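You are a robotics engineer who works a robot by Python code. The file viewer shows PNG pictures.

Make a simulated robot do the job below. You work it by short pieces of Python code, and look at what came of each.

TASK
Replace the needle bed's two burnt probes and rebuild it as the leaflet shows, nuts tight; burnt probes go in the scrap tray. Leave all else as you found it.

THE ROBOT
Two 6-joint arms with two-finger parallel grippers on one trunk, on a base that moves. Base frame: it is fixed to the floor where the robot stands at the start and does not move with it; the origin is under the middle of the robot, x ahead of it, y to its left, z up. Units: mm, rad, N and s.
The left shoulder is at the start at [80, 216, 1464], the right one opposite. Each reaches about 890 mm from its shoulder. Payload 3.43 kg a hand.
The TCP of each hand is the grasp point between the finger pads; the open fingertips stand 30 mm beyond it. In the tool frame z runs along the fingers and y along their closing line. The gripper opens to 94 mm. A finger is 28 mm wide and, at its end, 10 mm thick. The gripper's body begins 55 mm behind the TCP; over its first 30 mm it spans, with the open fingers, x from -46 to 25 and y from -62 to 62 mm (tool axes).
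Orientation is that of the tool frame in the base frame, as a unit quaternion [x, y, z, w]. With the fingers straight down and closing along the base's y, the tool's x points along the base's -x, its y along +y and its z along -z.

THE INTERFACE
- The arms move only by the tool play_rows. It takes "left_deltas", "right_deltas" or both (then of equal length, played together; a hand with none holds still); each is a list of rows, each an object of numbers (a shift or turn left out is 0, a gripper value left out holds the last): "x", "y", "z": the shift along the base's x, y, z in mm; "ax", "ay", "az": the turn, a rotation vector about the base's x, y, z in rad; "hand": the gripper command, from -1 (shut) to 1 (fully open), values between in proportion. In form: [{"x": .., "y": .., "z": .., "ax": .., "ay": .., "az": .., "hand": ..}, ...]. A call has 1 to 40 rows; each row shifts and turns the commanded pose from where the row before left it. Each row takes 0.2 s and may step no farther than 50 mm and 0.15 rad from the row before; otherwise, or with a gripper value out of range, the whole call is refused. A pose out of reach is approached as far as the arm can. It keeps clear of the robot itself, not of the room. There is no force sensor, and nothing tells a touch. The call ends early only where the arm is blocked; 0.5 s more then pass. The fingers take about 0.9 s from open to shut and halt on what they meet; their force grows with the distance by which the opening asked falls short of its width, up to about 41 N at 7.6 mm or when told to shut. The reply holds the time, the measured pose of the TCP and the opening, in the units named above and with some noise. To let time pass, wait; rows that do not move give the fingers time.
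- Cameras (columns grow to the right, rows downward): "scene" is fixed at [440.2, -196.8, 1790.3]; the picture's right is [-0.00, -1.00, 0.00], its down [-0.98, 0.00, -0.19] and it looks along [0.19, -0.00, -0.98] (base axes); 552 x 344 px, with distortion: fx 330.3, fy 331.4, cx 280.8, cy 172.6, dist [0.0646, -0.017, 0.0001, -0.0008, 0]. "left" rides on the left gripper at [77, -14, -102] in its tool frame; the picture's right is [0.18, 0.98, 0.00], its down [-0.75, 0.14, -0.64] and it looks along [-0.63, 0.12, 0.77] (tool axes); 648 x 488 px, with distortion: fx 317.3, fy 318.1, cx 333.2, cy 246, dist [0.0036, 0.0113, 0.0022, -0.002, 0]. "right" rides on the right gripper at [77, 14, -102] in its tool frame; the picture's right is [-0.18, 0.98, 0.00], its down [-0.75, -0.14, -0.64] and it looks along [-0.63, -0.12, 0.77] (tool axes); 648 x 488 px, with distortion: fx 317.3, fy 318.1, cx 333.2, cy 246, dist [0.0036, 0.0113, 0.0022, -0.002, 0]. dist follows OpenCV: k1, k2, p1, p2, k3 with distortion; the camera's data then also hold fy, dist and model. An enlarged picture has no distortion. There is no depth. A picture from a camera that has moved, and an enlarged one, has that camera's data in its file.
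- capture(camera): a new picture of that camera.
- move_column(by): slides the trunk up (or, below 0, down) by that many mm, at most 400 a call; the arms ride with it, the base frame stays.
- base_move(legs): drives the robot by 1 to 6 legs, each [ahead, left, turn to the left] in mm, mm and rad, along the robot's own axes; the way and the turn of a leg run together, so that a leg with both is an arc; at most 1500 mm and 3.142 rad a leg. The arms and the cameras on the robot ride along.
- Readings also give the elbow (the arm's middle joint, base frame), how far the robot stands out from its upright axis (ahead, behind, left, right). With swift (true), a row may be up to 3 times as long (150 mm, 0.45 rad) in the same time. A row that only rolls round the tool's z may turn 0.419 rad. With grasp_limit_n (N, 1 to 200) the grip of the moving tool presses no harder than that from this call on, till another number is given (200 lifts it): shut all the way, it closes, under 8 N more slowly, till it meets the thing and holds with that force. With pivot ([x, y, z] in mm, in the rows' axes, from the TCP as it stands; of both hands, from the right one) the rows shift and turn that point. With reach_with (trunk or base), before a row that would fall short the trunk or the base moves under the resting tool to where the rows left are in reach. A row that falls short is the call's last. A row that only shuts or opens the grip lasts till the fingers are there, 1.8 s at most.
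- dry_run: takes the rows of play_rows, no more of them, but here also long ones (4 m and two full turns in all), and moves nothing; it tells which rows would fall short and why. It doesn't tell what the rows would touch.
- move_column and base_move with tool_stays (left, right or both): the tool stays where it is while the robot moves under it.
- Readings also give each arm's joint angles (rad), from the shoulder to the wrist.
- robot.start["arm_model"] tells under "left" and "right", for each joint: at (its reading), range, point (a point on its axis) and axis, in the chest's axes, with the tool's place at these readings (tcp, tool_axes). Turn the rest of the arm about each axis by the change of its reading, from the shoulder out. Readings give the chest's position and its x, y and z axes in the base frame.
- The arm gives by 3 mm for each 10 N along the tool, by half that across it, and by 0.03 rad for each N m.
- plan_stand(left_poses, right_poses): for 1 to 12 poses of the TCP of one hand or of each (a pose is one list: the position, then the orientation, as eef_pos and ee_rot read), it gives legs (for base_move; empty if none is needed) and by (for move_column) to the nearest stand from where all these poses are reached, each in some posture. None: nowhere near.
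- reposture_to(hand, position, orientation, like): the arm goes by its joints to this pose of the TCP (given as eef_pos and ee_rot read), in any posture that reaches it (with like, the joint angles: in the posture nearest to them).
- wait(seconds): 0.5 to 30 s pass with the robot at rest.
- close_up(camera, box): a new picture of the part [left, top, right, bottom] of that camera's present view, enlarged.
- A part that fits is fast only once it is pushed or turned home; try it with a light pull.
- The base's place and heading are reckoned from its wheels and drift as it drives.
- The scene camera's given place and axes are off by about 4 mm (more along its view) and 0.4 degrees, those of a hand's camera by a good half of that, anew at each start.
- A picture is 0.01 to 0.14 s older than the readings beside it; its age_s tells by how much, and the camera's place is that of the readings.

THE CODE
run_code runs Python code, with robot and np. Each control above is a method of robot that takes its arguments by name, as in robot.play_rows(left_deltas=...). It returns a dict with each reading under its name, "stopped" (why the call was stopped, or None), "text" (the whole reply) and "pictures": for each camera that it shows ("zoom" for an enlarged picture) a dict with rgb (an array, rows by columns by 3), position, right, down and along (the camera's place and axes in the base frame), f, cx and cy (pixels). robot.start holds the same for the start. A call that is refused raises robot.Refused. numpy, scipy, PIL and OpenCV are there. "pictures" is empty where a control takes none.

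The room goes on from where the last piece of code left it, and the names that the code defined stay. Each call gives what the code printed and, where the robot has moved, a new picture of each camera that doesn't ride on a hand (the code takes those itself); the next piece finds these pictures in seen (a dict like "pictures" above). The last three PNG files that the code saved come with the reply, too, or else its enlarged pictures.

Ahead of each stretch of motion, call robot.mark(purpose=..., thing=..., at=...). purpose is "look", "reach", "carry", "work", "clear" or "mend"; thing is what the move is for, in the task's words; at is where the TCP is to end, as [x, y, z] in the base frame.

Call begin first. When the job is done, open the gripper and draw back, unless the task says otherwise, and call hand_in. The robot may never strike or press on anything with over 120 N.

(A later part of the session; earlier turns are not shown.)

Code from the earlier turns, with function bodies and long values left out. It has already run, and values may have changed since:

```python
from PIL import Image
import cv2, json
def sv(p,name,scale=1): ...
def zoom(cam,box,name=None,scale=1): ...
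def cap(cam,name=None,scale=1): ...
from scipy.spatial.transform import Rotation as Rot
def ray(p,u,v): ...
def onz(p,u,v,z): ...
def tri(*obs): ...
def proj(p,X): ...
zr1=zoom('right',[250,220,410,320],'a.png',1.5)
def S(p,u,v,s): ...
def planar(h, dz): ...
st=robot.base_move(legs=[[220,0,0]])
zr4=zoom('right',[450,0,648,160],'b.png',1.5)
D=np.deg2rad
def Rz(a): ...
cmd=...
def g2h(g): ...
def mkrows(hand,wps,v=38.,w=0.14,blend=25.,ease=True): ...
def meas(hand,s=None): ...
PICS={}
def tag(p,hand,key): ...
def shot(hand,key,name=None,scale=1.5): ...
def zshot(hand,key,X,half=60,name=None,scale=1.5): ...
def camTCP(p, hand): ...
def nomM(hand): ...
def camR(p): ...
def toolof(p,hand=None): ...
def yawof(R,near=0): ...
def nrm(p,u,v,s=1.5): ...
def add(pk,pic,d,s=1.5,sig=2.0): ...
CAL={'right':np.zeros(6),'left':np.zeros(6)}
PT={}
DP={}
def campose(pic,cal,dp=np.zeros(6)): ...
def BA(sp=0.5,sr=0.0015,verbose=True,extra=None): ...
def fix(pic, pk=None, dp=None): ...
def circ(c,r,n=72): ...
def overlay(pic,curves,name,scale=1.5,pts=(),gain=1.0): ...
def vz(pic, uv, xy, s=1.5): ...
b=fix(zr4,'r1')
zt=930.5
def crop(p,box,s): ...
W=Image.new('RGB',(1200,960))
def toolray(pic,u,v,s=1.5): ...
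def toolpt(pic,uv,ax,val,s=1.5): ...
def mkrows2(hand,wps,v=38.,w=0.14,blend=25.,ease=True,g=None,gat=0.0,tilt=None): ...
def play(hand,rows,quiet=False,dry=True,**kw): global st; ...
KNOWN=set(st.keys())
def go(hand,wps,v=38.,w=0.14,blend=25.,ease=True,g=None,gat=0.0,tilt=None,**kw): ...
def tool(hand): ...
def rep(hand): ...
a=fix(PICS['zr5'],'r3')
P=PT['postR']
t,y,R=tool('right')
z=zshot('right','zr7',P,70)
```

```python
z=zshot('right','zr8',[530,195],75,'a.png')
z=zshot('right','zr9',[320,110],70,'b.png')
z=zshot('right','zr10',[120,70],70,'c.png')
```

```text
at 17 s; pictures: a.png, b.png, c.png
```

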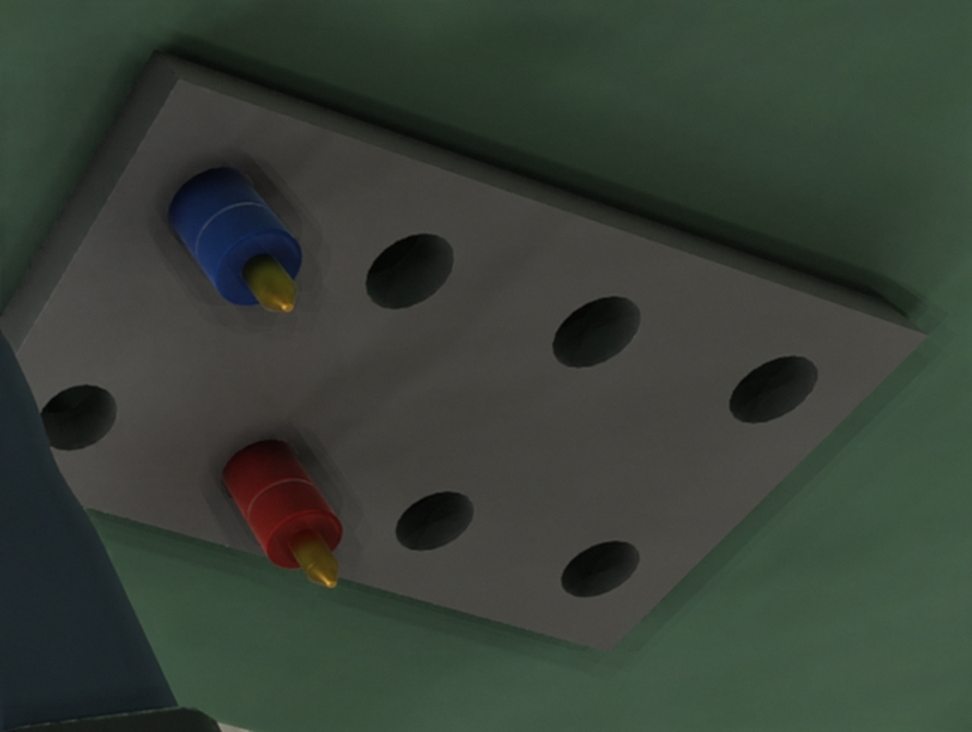

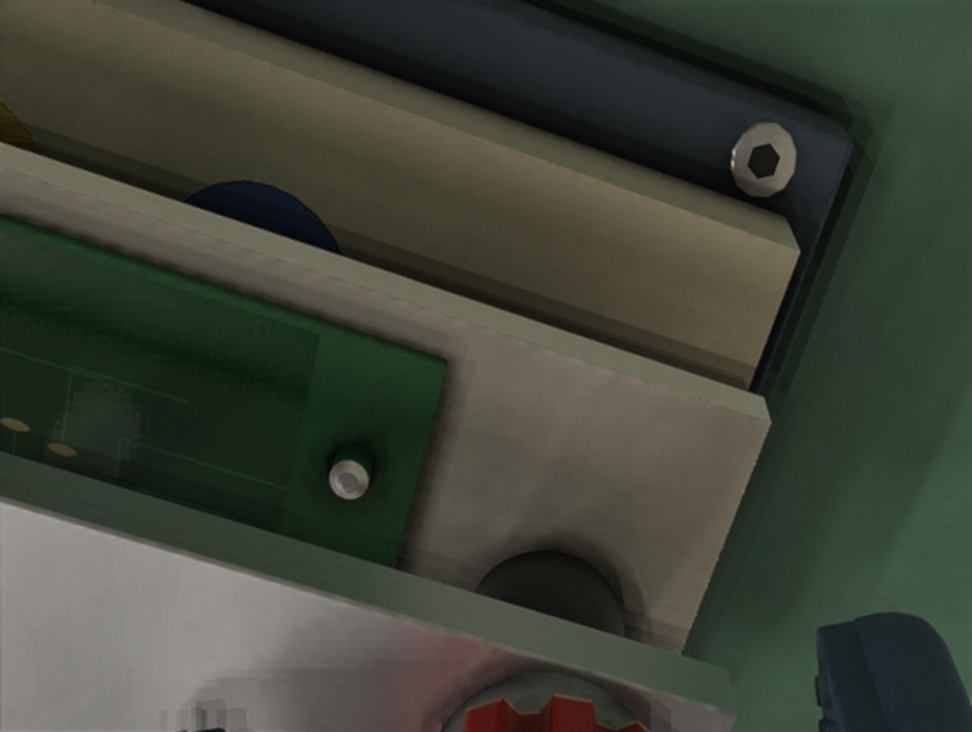

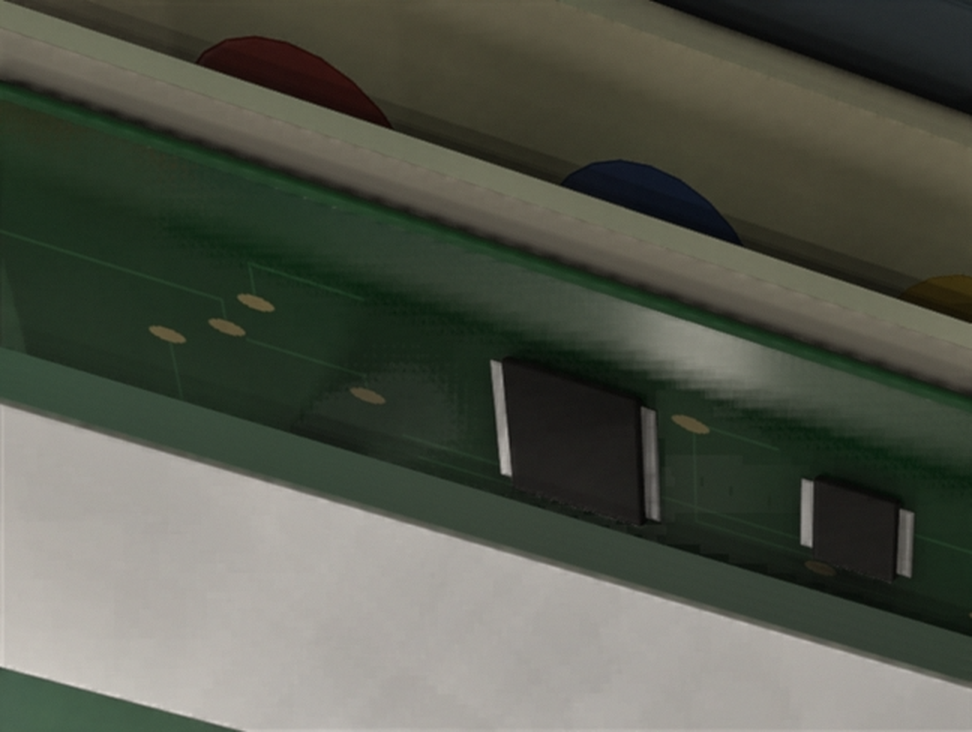

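```python
add('r4',PICS['zr8'],dict(Hb2=(409,271),Hb3=(596,331),Hb4=(773,389),Hf3=(434,521),Hf4=(600,569),kBL=(180,78),kBR=(927,335),kFR=(605,650),bluetip=(290,311),redtip=(333,586)))
add('r4',PICS['zr7'],dict(postR=(470,381),barBR=(666,175)))
add('r4',PICS['zr9'],dict(plBR=(771,421),scrBR=(763,161),pinR=(348,482),blkBR=(800,250),pcbBR=(447,361)))
add('r3',PICS['zr5'],dict(pinR=(315,8)))
add('r3',PICS['r3'],dict(scrBR=(524,63.5),blkBR=(533,87),pcbBR=(441,106)),sig=1.0)
add('r1',zr4,dict(blkBR=(204,627),blkFR=(216,51),pcbFR=(630,117)))
add('r2',PICS['r2'],dict(scrBR=(617,117),scrFR=(451,23)),sig=1.0)
BA()
for uv,gap in [((152,187),-26.05),((237,430),-26.05),((748,88),26.05)]:
    print(toolpt(PICS['zr7'],uv,2,30))
def intool(pic,X,pk=None):
    t,R=toolof(pic)
    if pk: R=Rot.from_rotvec(DP[pk][3:]).as_matrix()@R; t=t+DP[pk][:3]
    return R.T@(np.array(X)-t)
print(intool(PICS['r4'],PT['postR'],'r4'))
```

```text
rms 0.390750487023615 worst [('r3', 'plBR', 1.9), ('r2', 'scrBR', 1.2), ('r2', 'kBR', 1.2), ('r3', 'scrBR', 1.1), ('r2', 'Hb3', 1.1)]
calR [ 2.23  1.72 -0.05  1.05 -0.84 -2.33] sd [1.04 0.6  2.   1.52 2.4  3.92]
calL [-0.  0.  0.  0. -0. -0.] sd [2. 2. 2. 4. 4. 4.]
 dp r0 [ 2.18  0.31 -0.22  0.12  0.13  1.58]
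 dp r1 [-0.64 -0.01  0.39 -0.29  0.34  0.05]
 dp r2 [ 0.57 -0.19  0.17  0.1  -1.    0.75]
 dp r3 [ 0.42  0.48 -0.57  0.65  0.09 -0.34]
 dp r4 [-0.43 -0.24  0.02 -0.03  0.41 -0.32]
  Hb2 [ 567.5  -297.37  828.96] sd [0.54 0.96 3.25]
  Hb3 [ 571.17 -332.92  829.06] sd [0.65 1.29 3.27]
  Hb4 [ 574.83 -368.6   829.13] sd [0.76 1.63 3.29]
  Hf1 [ 524.17 -265.6   829.21] sd [0.72 0.7  3.26]
  Hf3 [ 531.53 -336.96  829.21] sd [0.76 1.28 3.24]
  Hf4 [ 535.15 -372.56  829.28] sd [0.84 1.61 3.26]
  barBR [ 556.36 -170.27  908.29] sd [0.45 0.51 2.64]
  blkBR [ 584.63 -169.55  846.47] sd [0.45 0.55 3.15]
  bluetip [ 563.82 -261.47  861.39] sd [0.46 0.65 2.96]
  kBL [ 578.12 -244.29  829.18] sd [0.44 0.55 3.26]
  kBR [ 592.14 -381.91  829.77] sd [0.83 1.77 3.3 ]
  kFL [ 506.89 -251.36  829.44] sd [0.77 0.62 3.21]
  kFR [ 520.89 -389.52  829.21] sd [0.95 1.78 3.27]
  pcbBR [ 565.68 -135.13  874.48] sd [1.45 0.84 5.71]
  pinR [ 551.31 -129.71  878.39] sd [1.27 0.86 4.42]
  plBR [ 573.56 -168.36  874.68] sd [0.44 0.55 2.91]
  postR [ 543.04 -155.73  933.48] sd [0.53 0.61 2.49]
  redtip [ 527.89 -301.15  861.14] sd [0.68 0.95 2.96]
  scrBR [ 589.3  -163.67  833.56] sd [0.5  0.62 3.68]
[ 14.83 -25.85  30.  ]
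[-12.43 -25.8   30.  ]
[14.67 26.97 30.  ]
[-1.32  0.01 16.05]
at 17 s; pictures: none, as the robot has not moved
```

```python
robot.mark(purpose='work',thing='right nut',at=[541,-156.5,950.5])
play('right',[dict(x=-1.7,y=-0.8,az=D(-3.5)),dict(hand=-1)])
z=zshot('right','zr11',PT['postR'],70,'a.png')
play('right',[dict(az=0.06),dict(az=0.11)]+[dict(az=0.14,z=0.05)]*10)
z=zshot('right','zr12',PT['postR'],70,'b.png'); shot('right','r5','c.png')
```

```text
right t=18.1 cmd [ 540.9 -156.5  950.5] yaw -149.50 | cam-cmd [ 1.24  0.09 -2.34] dyaw -0.53 tilt [2.05 3.32] | eef-cmd [ 0.8 -0.1 -0.5] -0.48 gap 28.4 q [-0.211, -0.206, 0.0, 2.061, 0.002, -1.854, 2.827] chest 1463.7
right t=20.9 cmd [ 540.9 -156.5  951. ] yaw -59.55 | cam-cmd [ 4.41 -0.21 -1.28] dyaw -0.30 tilt [ 0.33 -4.17] | eef-cmd [ 2.6 -0.6 -1.8] -0.30 gap 28.4 q [-0.216, -0.201, 0.0, 2.059, -0.005, -1.859, 1.26] chest 1463.0
at 21 s; pictures: scene, a.png, b.png, c.png
```

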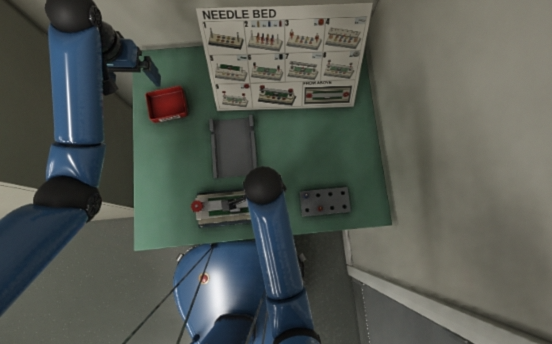

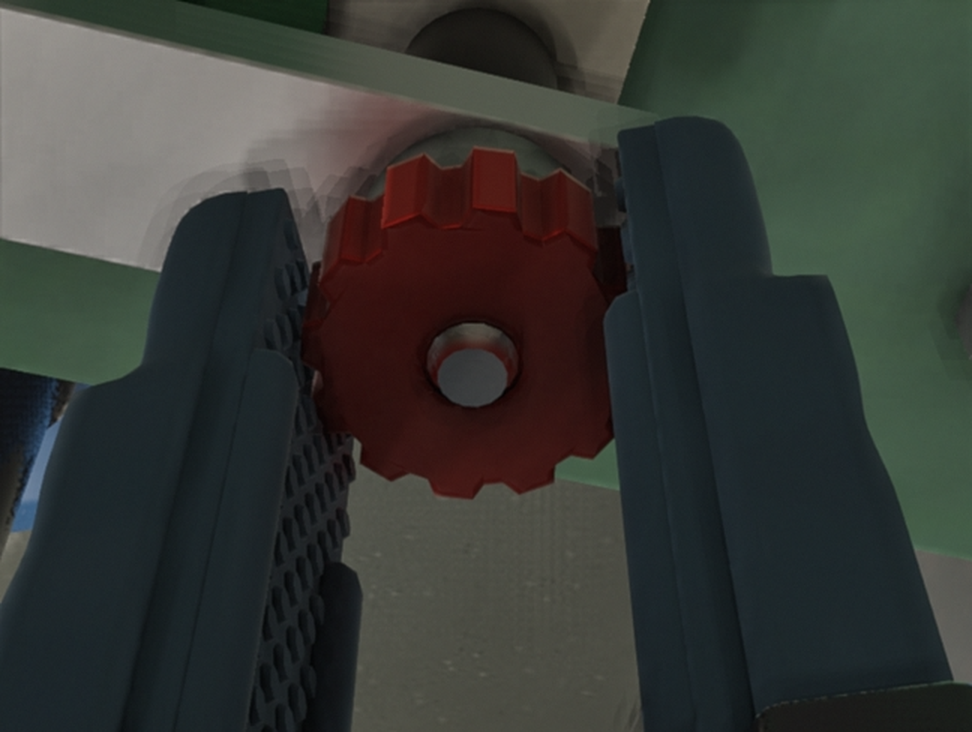

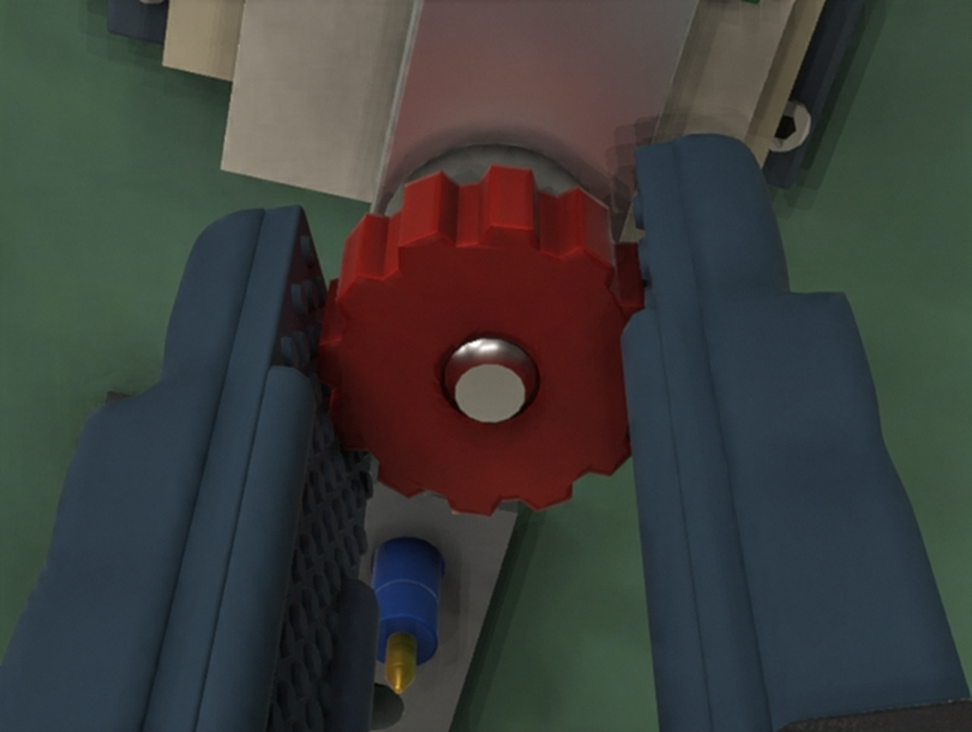

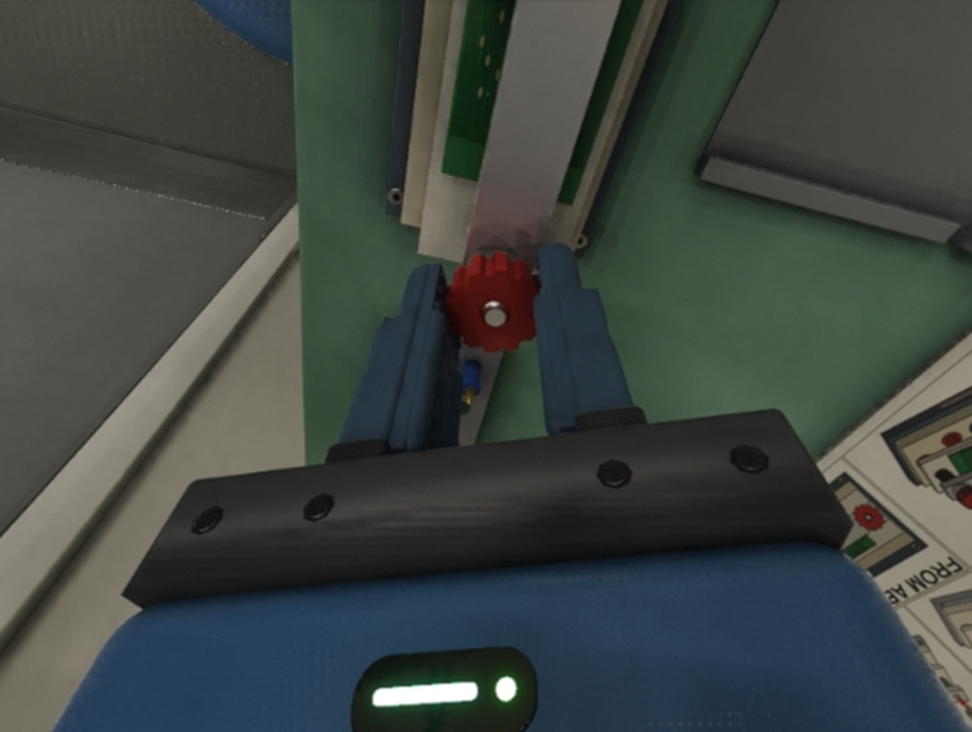

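```python
def rollrows(ang,dz=0.0,w=0.38):
    n=max(1,int(np.ceil(abs(ang)/w+0.9))); wt=np.ones(n)
    if n>=3: wt[0]=0.55; wt[-1]=0.55
    wt/=wt.sum()
    return [dict(az=float(ang*k),z=float(dz*k)) if dz else dict(az=float(ang*k)) for k in wt]
try:
    play('right',rollrows(D(105),0.5))
except robot.Refused as e:
    print('refused',e); play('right',rollrows(D(105)))
z=zshot('right','zr13',PT['postR'],70,'b.png'); shot('right','r6','c.png')
```

```text
right t=22.6 cmd [ 540.9 -156.5  951.5] yaw 45.45 | cam-cmd [ 3.85  1.91 -0.64] dyaw 0.08 tilt [2.74 4.  ] | eef-cmd [ 3.3  1.5 -0.4] 0.08 gap 28.4 q [-0.215, -0.202, 0.0, 2.061, 0.003, -1.854, -0.578] chest 1462.5
at 23 s; pictures: scene, b.png, c.png
```

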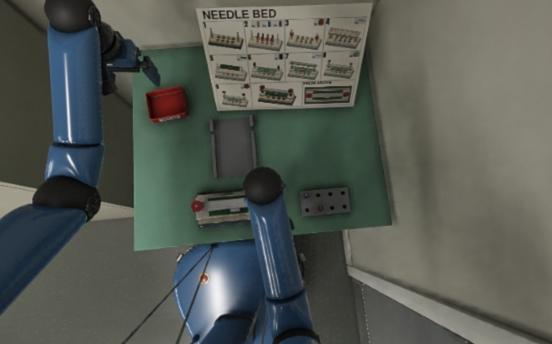

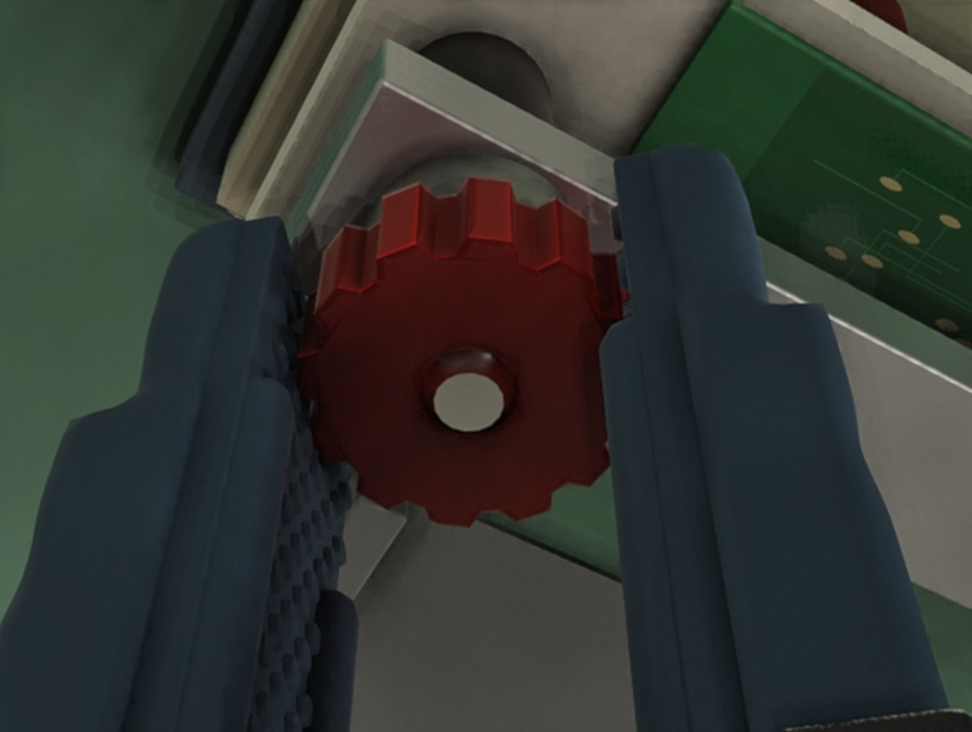

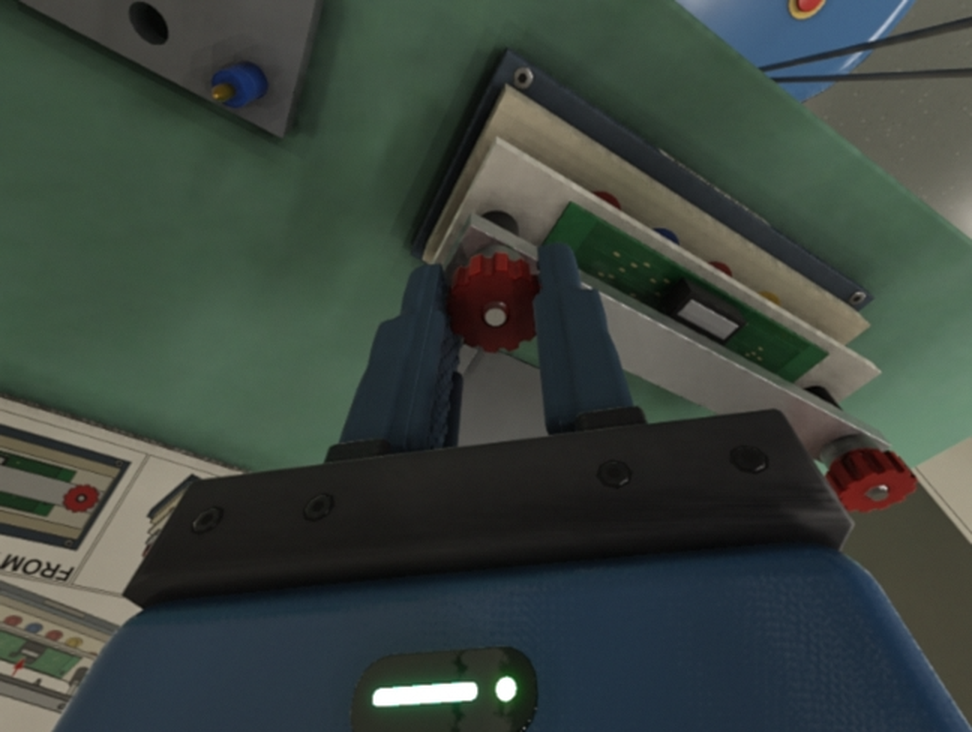

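```python
z=zshot('right','zr14',[560,260],85,'a.png')
z=zshot('right','zr15',[350,100],85,'b.png')
z=zshot('right','zr16',[140,60],60,'c.png')
```

```text
at 23 s; pictures: a.png, b.png, c.png
```

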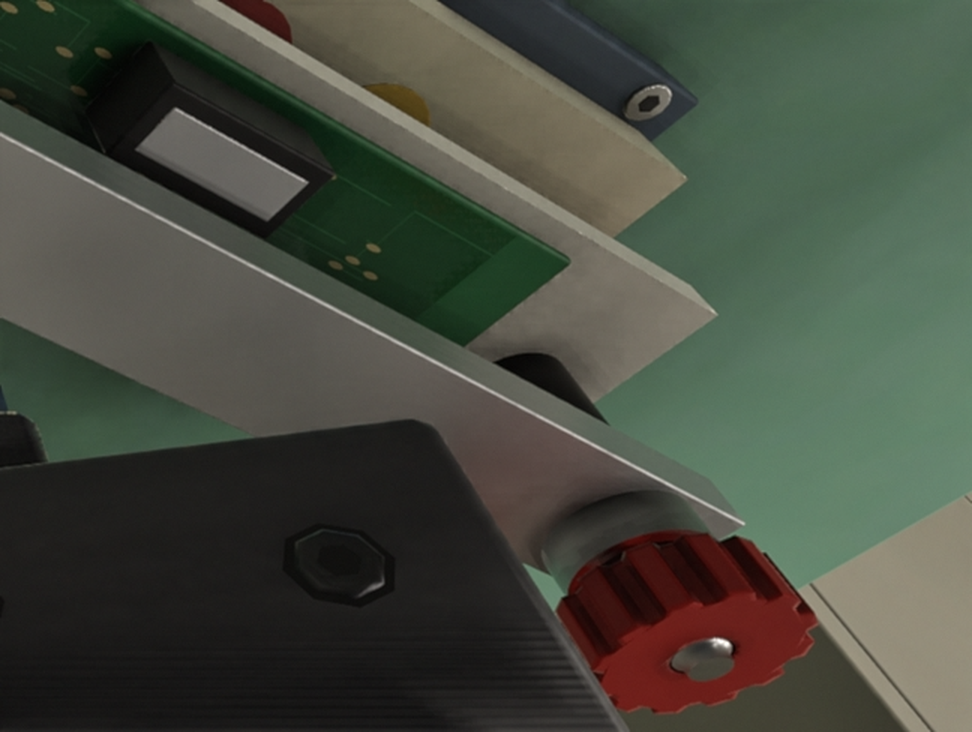

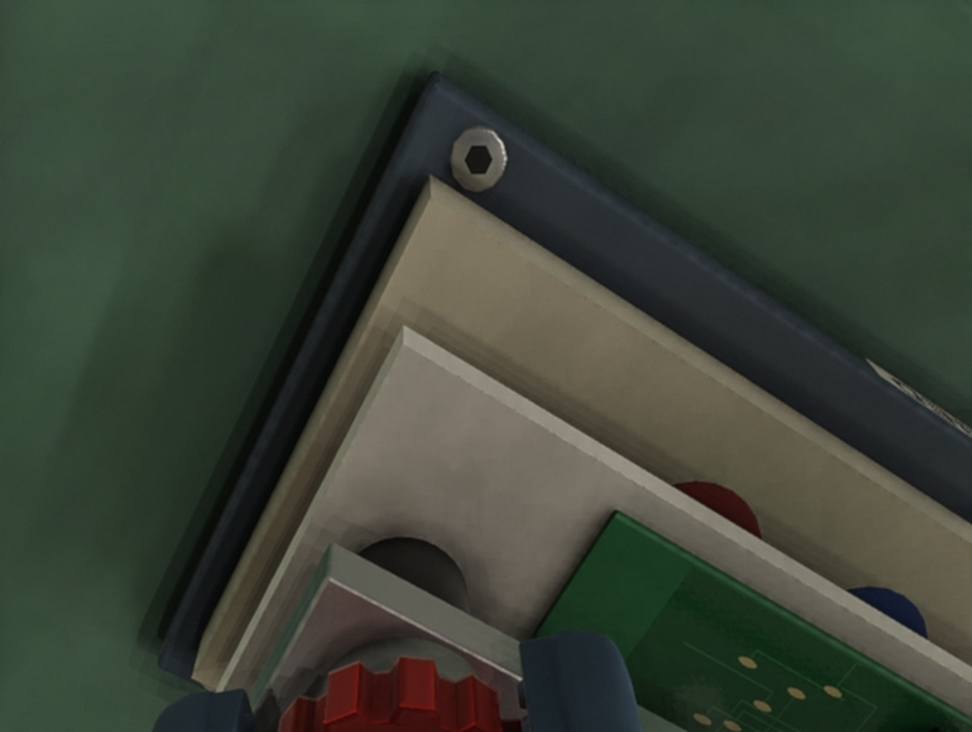

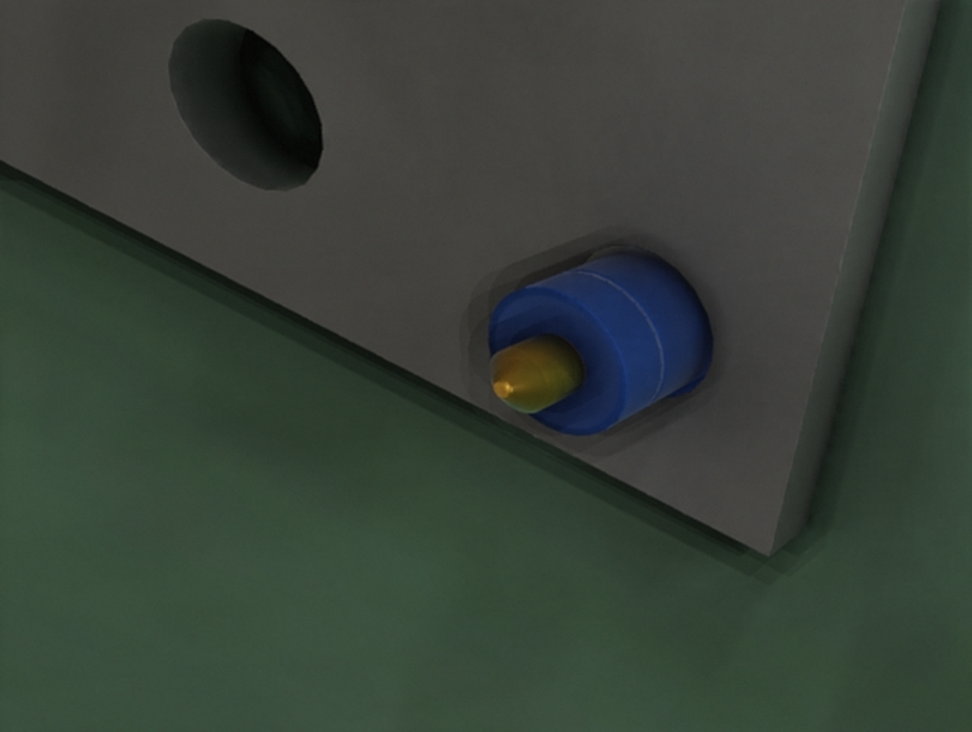

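```python
add('r5',PICS['zr12'],dict(postR=(490,393),plFR=(221,168),blkFR=(163,66),bluetip=(399,692),scrBR=(785,127)))
add('r5',PICS['r5'],dict(scrFR=(394.5,197),pcbFR=(442,172)),sig=1.0)
add('r6',PICS['zr13'],dict(postR=(469,402),barFR=(384,81)))
add('r6',PICS['zr15'],dict(scrFR=(479,159),blkFR=(432,195),plFR=(404,343),pcbFR=(617,514)))
add('r6',PICS['zr16'],dict(Hb2=(246,105),bluetip=(503,389),kBL=(769,556)))
add('r6',PICS['zr14'],dict(scrFL=(649,103),blkFL=(687,180),plFL=(718,315),pcbFL=(570,260),barFL=(745,522),postL=(708,666)))
BA(sp=0.9)
for k in ['r4','r5','r6']: print(k,intool(PICS[k],PT['postR'],k), toolof(PICS[k])[0]+DP[k][:3]-PICS[k]['cmd']['p'], PICS[k]['meas'][0]-PICS[k]['cmd']['p'])
a=fix(PICS['zr14'],'r6')
print('postL',onz(*S(a,708,666,1.5),PT['postR'][2]),'barFL',onz(*S(a,745,522,1.5),PT['barFR'][2]),'plFL',onz(*S(a,718,315,1.5),PT['plFR'][2]))
play('right',rollrows(D(120),0.4))
z=zshot('right','zr17',PT['postR'],70,'b.png'); shot('right','r7','c.png')
```

```text
rms 0.3890225196389685 worst [('r3', 'plBR', 1.9), ('r2', 'scrBR', 1.4), ('r2', 'kBR', 1.3), ('r3', 'scrBR', 1.1), ('r5', 'scrFR', 1.1)]
calR [ 2.31  1.54 -0.02  0.14 -0.56 -0.27] sd [0.82 0.53 2.   1.22 1.96 3.58]
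calL [-0. -0. -0. -0. -0.  0.] sd [2. 2. 2. 4. 4. 4.]
 dp r0 [ 2.02  0.84 -0.01 -0.01 -0.18  1.52]
 dp r1 [-0.57  0.11  0.96  0.1   0.12 -0.18]
 dp r2 [ 1.11 -0.12  0.42 -0.15 -0.4   0.84]
 dp r3 [ 0.66  0.45 -0.71  0.15  0.11 -0.13]
 dp r4 [-0.19 -0.39 -0.06  0.07  0.05 -0.  ]
 dp r5 [-1.03 -0.18 -0.01  0.18  0.17 -0.71]
 dp r6 [-0.11  0.05 -0.55  0.04 -0.14  0.05]
  Hb2 [ 567.66 -297.34  829.07] sd [0.64 0.96 2.77]
  Hb3 [ 571.18 -333.02  828.89] sd [0.74 1.24 2.81]
  Hb4 [ 574.78 -368.79  828.92] sd [0.84 1.5  2.83]
  Hf1 [ 524.28 -265.51  829.  ] sd [0.66 0.77 2.85]
  Hf3 [ 531.48 -337.03  828.94] sd [0.75 1.22 2.79]
  Hf4 [ 535.03 -372.71  829.  ] sd [0.84 1.47 2.81]
  barBR [ 556.75 -170.06  908.49] sd [0.47 0.45 2.38]
  barFR [ 533.53 -172.05  908.38] sd [0.59 0.56 2.53]
  blkBR [ 584.99 -169.44  846.75] sd [0.54 0.49 2.7 ]
  blkFR [ 505.64 -177.45  847.07] sd [0.57 0.49 2.67]
  bluetip [ 563.96 -261.38  861.21] sd [0.54 0.72 2.58]
  kBL [ 578.36 -244.17  829.31] sd [0.55 0.64 2.76]
  kBR [ 592.08 -382.15  829.58] sd [0.92 1.61 2.83]
  kFL [ 507.   -251.19  829.21] sd [0.64 0.7  2.78]
  kFR [ 520.71 -389.68  828.91] sd [0.91 1.6  2.82]
  pcbBR [ 566.19 -135.03  874.91] sd [1.46 0.63 5.51]
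  pcbFR [ 517.27 -139.75  876.2 ] sd [0.55 0.59 2.55]
  pinR [ 551.89 -129.6   878.83] sd [1.25 0.61 4.17]
  plBR [ 573.93 -168.21  874.94] sd [0.51 0.48 2.55]
  plFR [ 516.37 -174.14  874.82] sd [0.53 0.47 2.52]
  postR [ 543.51 -155.49  933.72] sd [0.47 0.48 2.28]
  redtip [ 527.91 -301.15  860.92] sd [0.66 0.97 2.61]
  scrBR [ 589.58 -163.7   832.91] sd [0.56 0.52 2.82]
  scrFR [ 499.9  -172.81  832.62] sd [0.62 0.52 2.89]
r4 [-0.93 -0.19 15.73] [ 1.77  0.53 -1.04] [ 1.6  0.5 -1.4]
r5 [ 1.65  0.07 15.98] [ 3.37 -0.39 -1.29] [ 2.6 -0.6 -1.8]
r6 [ 1.55  0.13 16.58] [ 3.74  1.96 -1.19] [ 3.3  1.5 -0.4]
postL [525.14  26.65 933.72] barFL [511.69  41.72 908.38] plFL [494.76  40.51 874.82]
right t=24.4 cmd [ 540.9 -156.5  951.9] yaw 165.45 | cam-cmd [ 0.68  1.77 -1.32] dyaw -0.27 tilt [-1.45  2.21] | eef-cmd [ 0.7  0.7 -1. ] -0.05 gap 28.4 q [-0.213, -0.202, 0.0, 2.061, 0.003, -1.861, -2.67] chest 1462.3
at 24 s; pictures: scene, b.png, c.png
```

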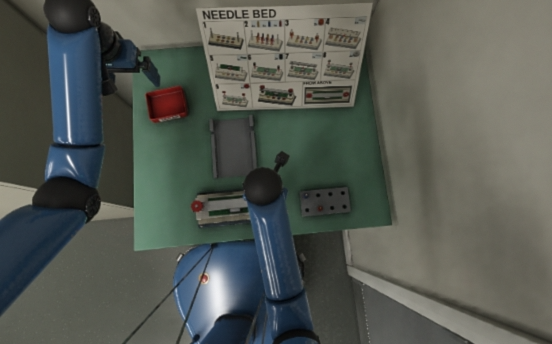

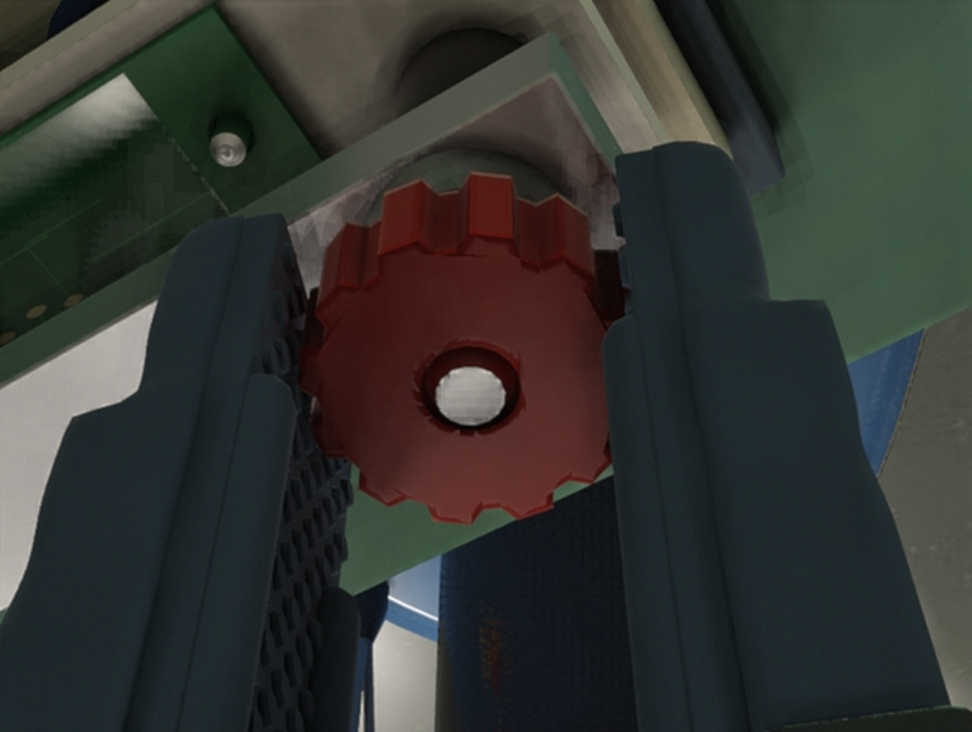

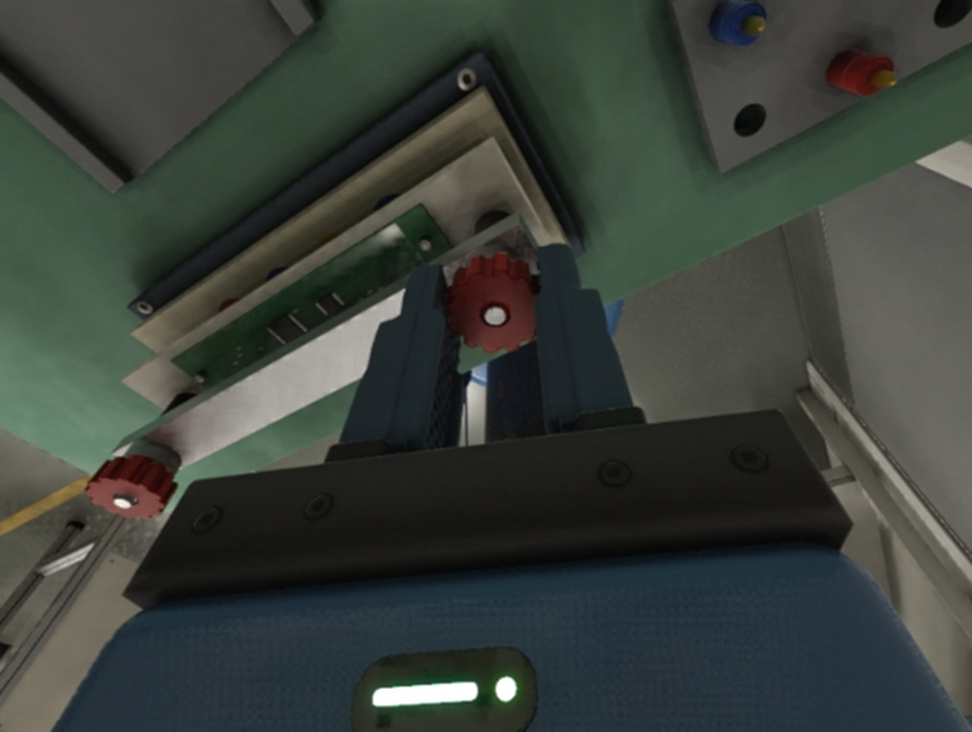

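```python
zshot('right','zr18',[130,270],85,'a.png')
TURN={'right':315.0,'left':0.0}
def stroke(hand,ang,dz,back=None,dzb=0.0,gopen=44,w=0.40,**kw):
    back=ang if back is None else back
    rows=[dict(hand=g2h(gopen))]+rollrows(-back,dzb,0.41)+[dict(hand=-1)]+rollrows(ang,dz,w)
    play(hand,rows,**kw); TURN[hand]+=np.rad2deg(ang)
stroke('right',D(315),2.5)
z=zshot('right','zr19',PT['postR'],70,'b.png')
```

```text
right t=32.5 cmd [ 540.9 -156.5  954.4] yaw 165.45 | cam-cmd [ 0.14  0.63 -0.58] dyaw -0.17 tilt [-1.23  1.05] | eef-cmd [ 0.4  0.9 -1.1] 0.07 gap 28.1 q [-0.215, -0.204, 0.0, 2.072, 0.002, -1.868, -2.67] chest 1463.7
at 32 s; pictures: scene, a.png, b.png
```

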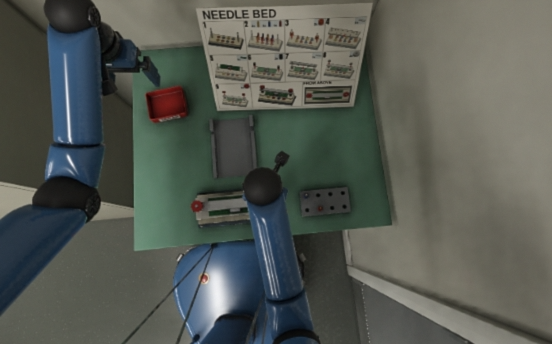

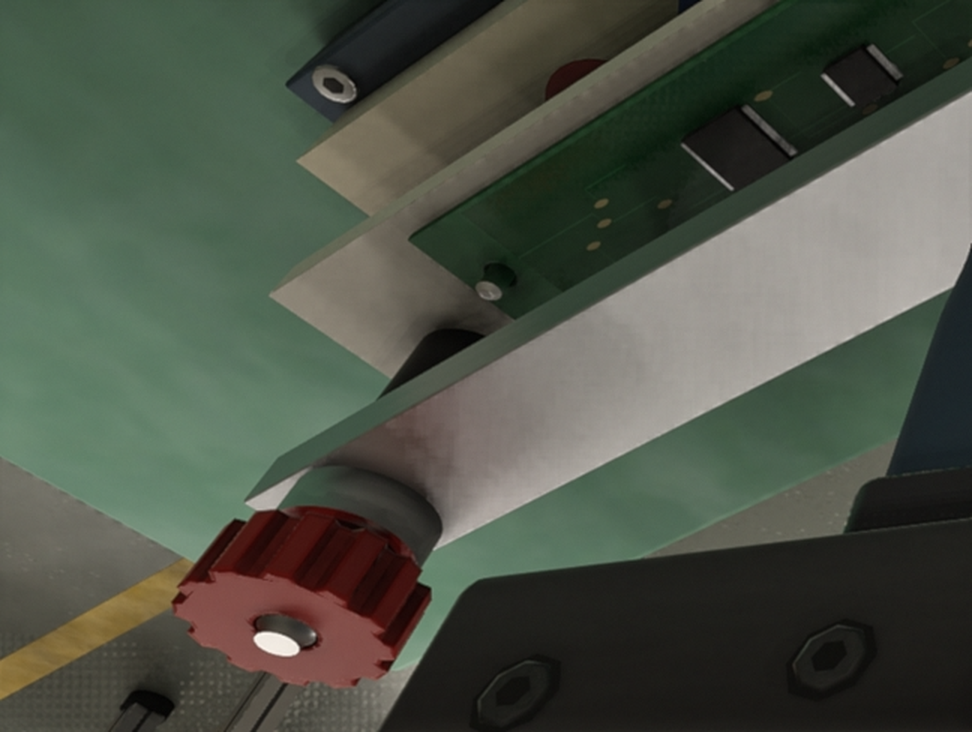

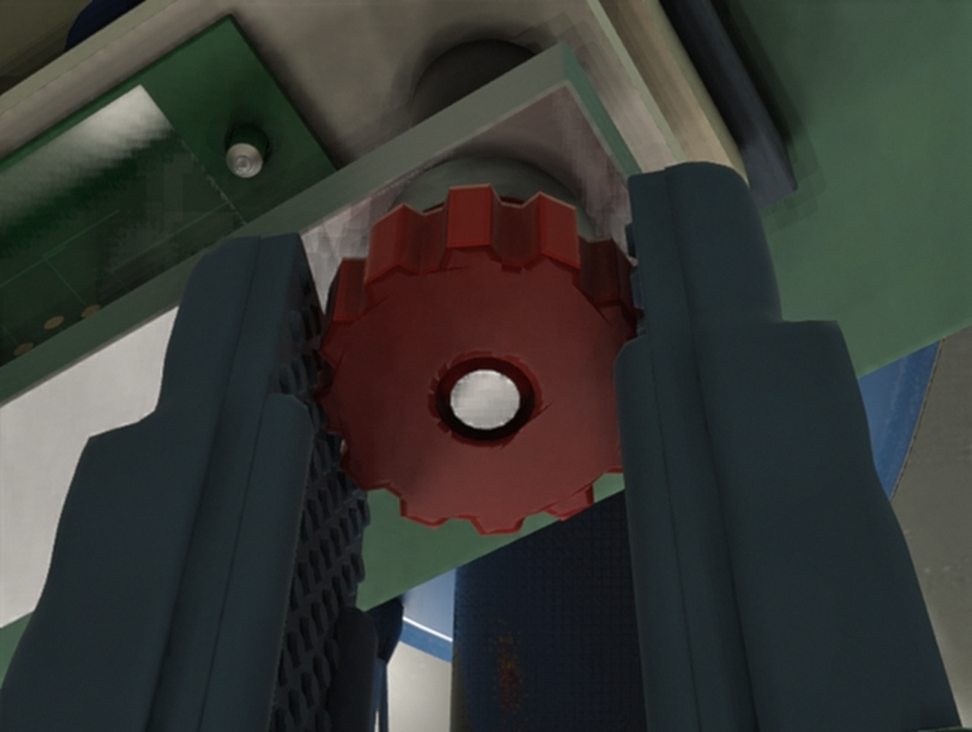

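```python
add('r7',PICS['zr17'],dict(postR=(471,396),pinR=(228,149),barBR=(553,73),pcbBR=(215,6)))
add('r7',PICS['zr18'],dict(postL=(277,644),scrBL=(333,84),blkBL=(297,161),plBL=(271,295),pcbBL=(410,239),pinL=(487,291),barBL=(245,500)))
add('r7',PICS['r7'],dict(scrBR=(465.5,79),Hf1=(750,120),kFL=(722,171),bluetip=(763,25),redtip=(895,79),plBR=(493,141),blkBR=(484,89)),sig=1.2)
stroke('right',D(315),2.6,dzb=-1.6)
z=zshot('right','zr20',[330,205],45,'b.png')
```

```text
right t=40.5 cmd [ 540.9 -156.5  955.4] yaw 165.45 | cam-cmd [ 0.88  1.54 -1.66] dyaw 0.12 tilt [-0.18 -2.32] | eef-cmd [ 0.3  0.6 -1.4] 0.18 gap 28.5 q [-0.218, -0.204, 0.0, 2.073, 0.0, -1.871, -2.672] chest 1463.7
at 41 s; pictures: scene, b.png
```

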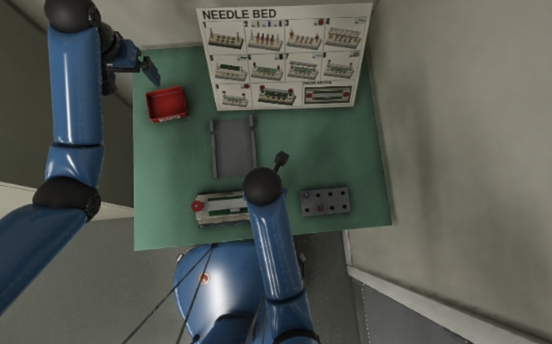

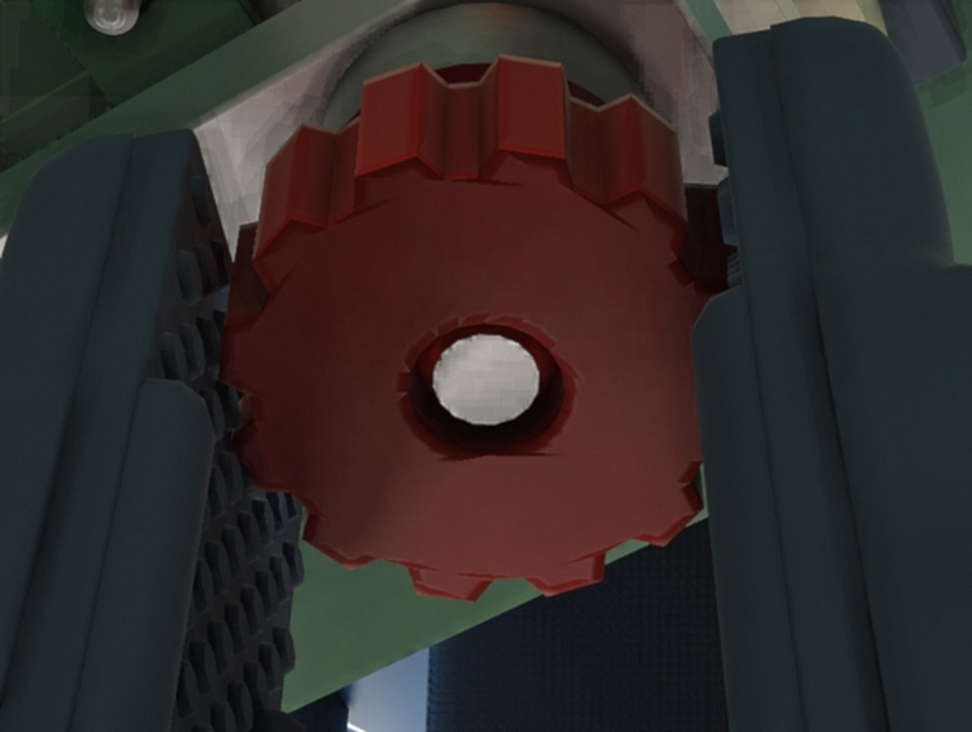

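```python
stroke('right',D(315),3.2,dzb=-1.9)
z=zshot('right','zr21',[330,205],45,'b.png')
```

```text
right t=48.6 cmd [ 540.9 -156.5  956.7] yaw 165.45 | cam-cmd [ 1.11  1.62 -1.4 ] dyaw -0.22 tilt [ 3.   -2.65] | eef-cmd [ 0.1  1.4 -0.3] -0.05 gap 27.9 q [-0.216, -0.202, 0.0, 2.079, 0.0, -1.876, -2.669] chest 1463.7
at 49 s; pictures: scene, b.png
```

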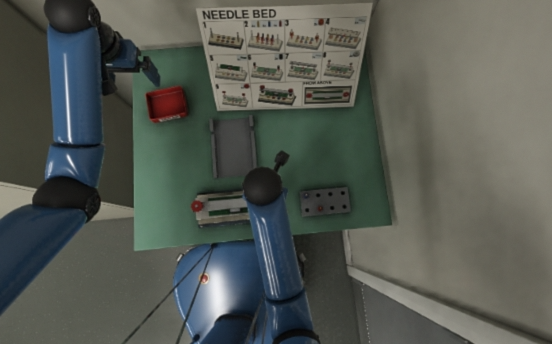

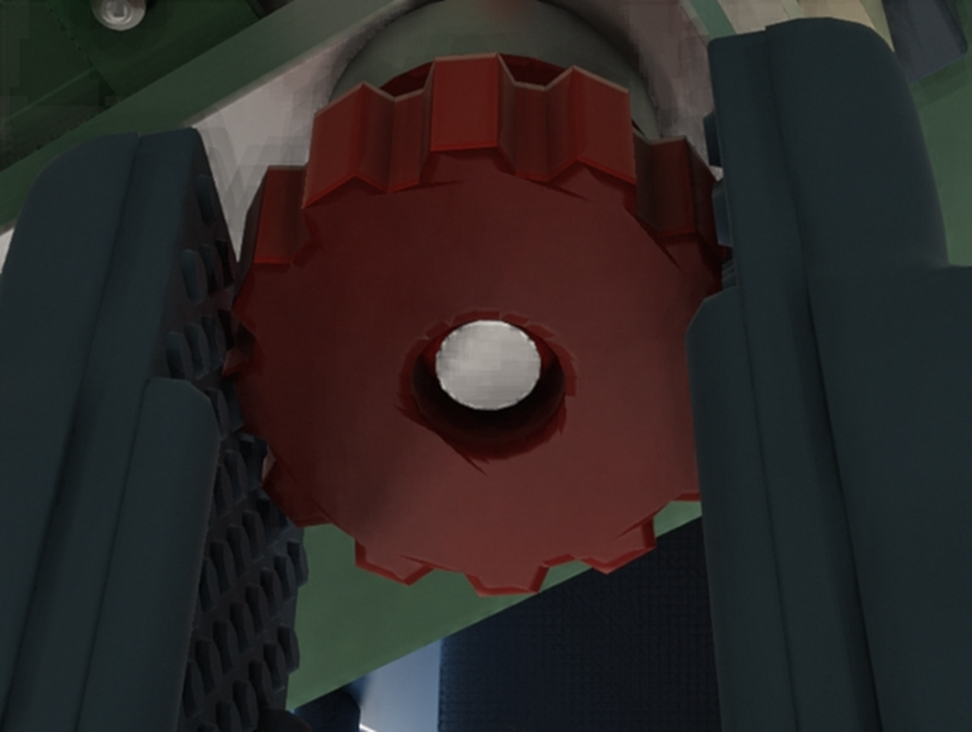

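```python
def studedge(z):
    im=z['rgb'].astype(int); sub=im[190:320,295:355]
    m=(sub.min(2)>90)&((sub[...,0]-sub[...,2])<35)
    rows=np.where(m.sum(1)>=6)[0]
    return (rows.max()+190)*1.5 if len(rows) else None
prev=studedge(PICS['zr21']); print(studedge(PICS['zr20']),prev)
ims=[]
for i in range(3):
    stroke('right',D(315),3.2,dzb=-2.1)
    z=zshot('right','zs%d'%i,[330,205],45); ims.append(z['rgb']); e=studedge(z); print(TURN,e,prev-e if e else None)
    if e is None or prev-e>20: break
    prev=e
Image.fromarray(np.hstack(ims)).save('b.png')
```

```text
423.0 406.5
right t=56.6 cmd [ 540.9 -156.5  957.8] yaw 165.45 | cam-cmd [0.83 0.01 2.05] dyaw -0.06 tilt [-0.7  3.1] | eef-cmd [ 0.  -0.3  1.8] -0.05 gap 28.9 q [-0.211, -0.199, 0.0, 2.086, 0.003, -1.887, -2.677] chest 1463.8
{'right': np.float64(1575.0), 'left': 0.0} 360.0 46.5
at 57 s; pictures: scene, b.png
```

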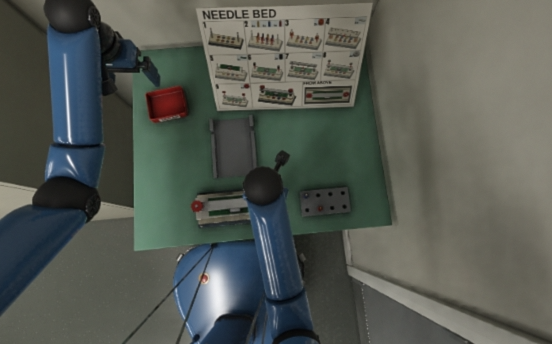

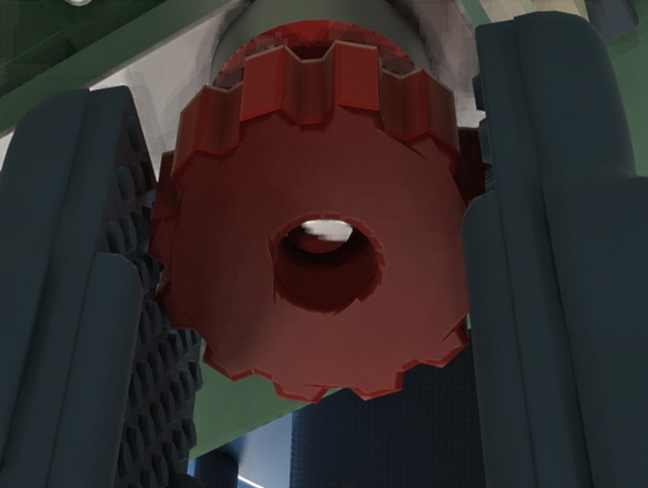

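```python
BA(sp=0.9,verbose=False)
print(CAL['right'])
for n in PT:
    if n[0] not in 'Hk': print(n,PT[n])
u=PT['postL']-PT['postR']; print('span',np.linalg.norm(u[:2]),np.rad2deg(np.arctan2(-u[0],u[1])))
print('table by rack',vz(fix(PICS['zr8'],'r4'),(160,52),PT['kBL']),vz(fix(PICS['zr16'],'r6'),(812,521),PT['kBL']),vz(fix(zr1,'r0'),(812,183),PT['kFL']),vz(fix(zr1,'r0'),(86,342),PT['kFR']))
a=fix(PICS['zr18'],'r7'); P=PT['postL']
overlay(a,[circ([P[0],P[1],931.3],15),circ([P[0],P[1],920.3],15),circ([P[0],P[1],908.4],11),circ([P[0],P[1],918.4],11),circ([P[0],P[1],875],9)],'a.png')
a=fix(PICS['zr14'],'r6')
overlay(a,[circ([P[0],P[1],931.3],15),circ([P[0],P[1],920.3],15),circ([P[0],P[1],908.4],11),circ([P[0],P[1],918.4],11),circ([P[0],P[1],875],9)],'b.png')
z=zshot('right','nutR_inhand',[330,190],70,'c.png')
```

```text
[ 2.23  1.54 -0.02 -0.   -0.   -0.  ]
barBR [ 556.75 -169.94  908.8 ]
bluetip [ 564.06 -261.39  861.17]
plBR [ 573.9  -168.26  875.05]
postR [ 543.52 -155.47  933.91]
redtip [ 528.03 -301.11  860.74]
blkBR [ 585.01 -169.5   846.77]
pcbBR [ 566.11 -135.    875.67]
pinR [ 552.73 -129.59  881.24]
scrBR [ 589.56 -163.65  833.11]
barFR [ 533.56 -172.01  908.54]
blkFR [ 505.67 -177.4   847.24]
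pcbFR [ 517.28 -139.73  876.39]
plFR [ 516.39 -174.1   874.99]
scrFR [ 499.93 -172.77  832.77]
postL [525.39  27.59 933.29]
span 183.94575710667095 5.6550825373808165
table by rack (np.float64(819.2590431107691), 0.32829285380446516) (np.float64(815.3852175699664), 0.011043928810566152) (np.float64(817.6043649462915), 0.11299570761993803) (np.float64(817.7109953216191), 0.05431041486769306)
at 57 s; pictures: a.png, b.png, c.png
```

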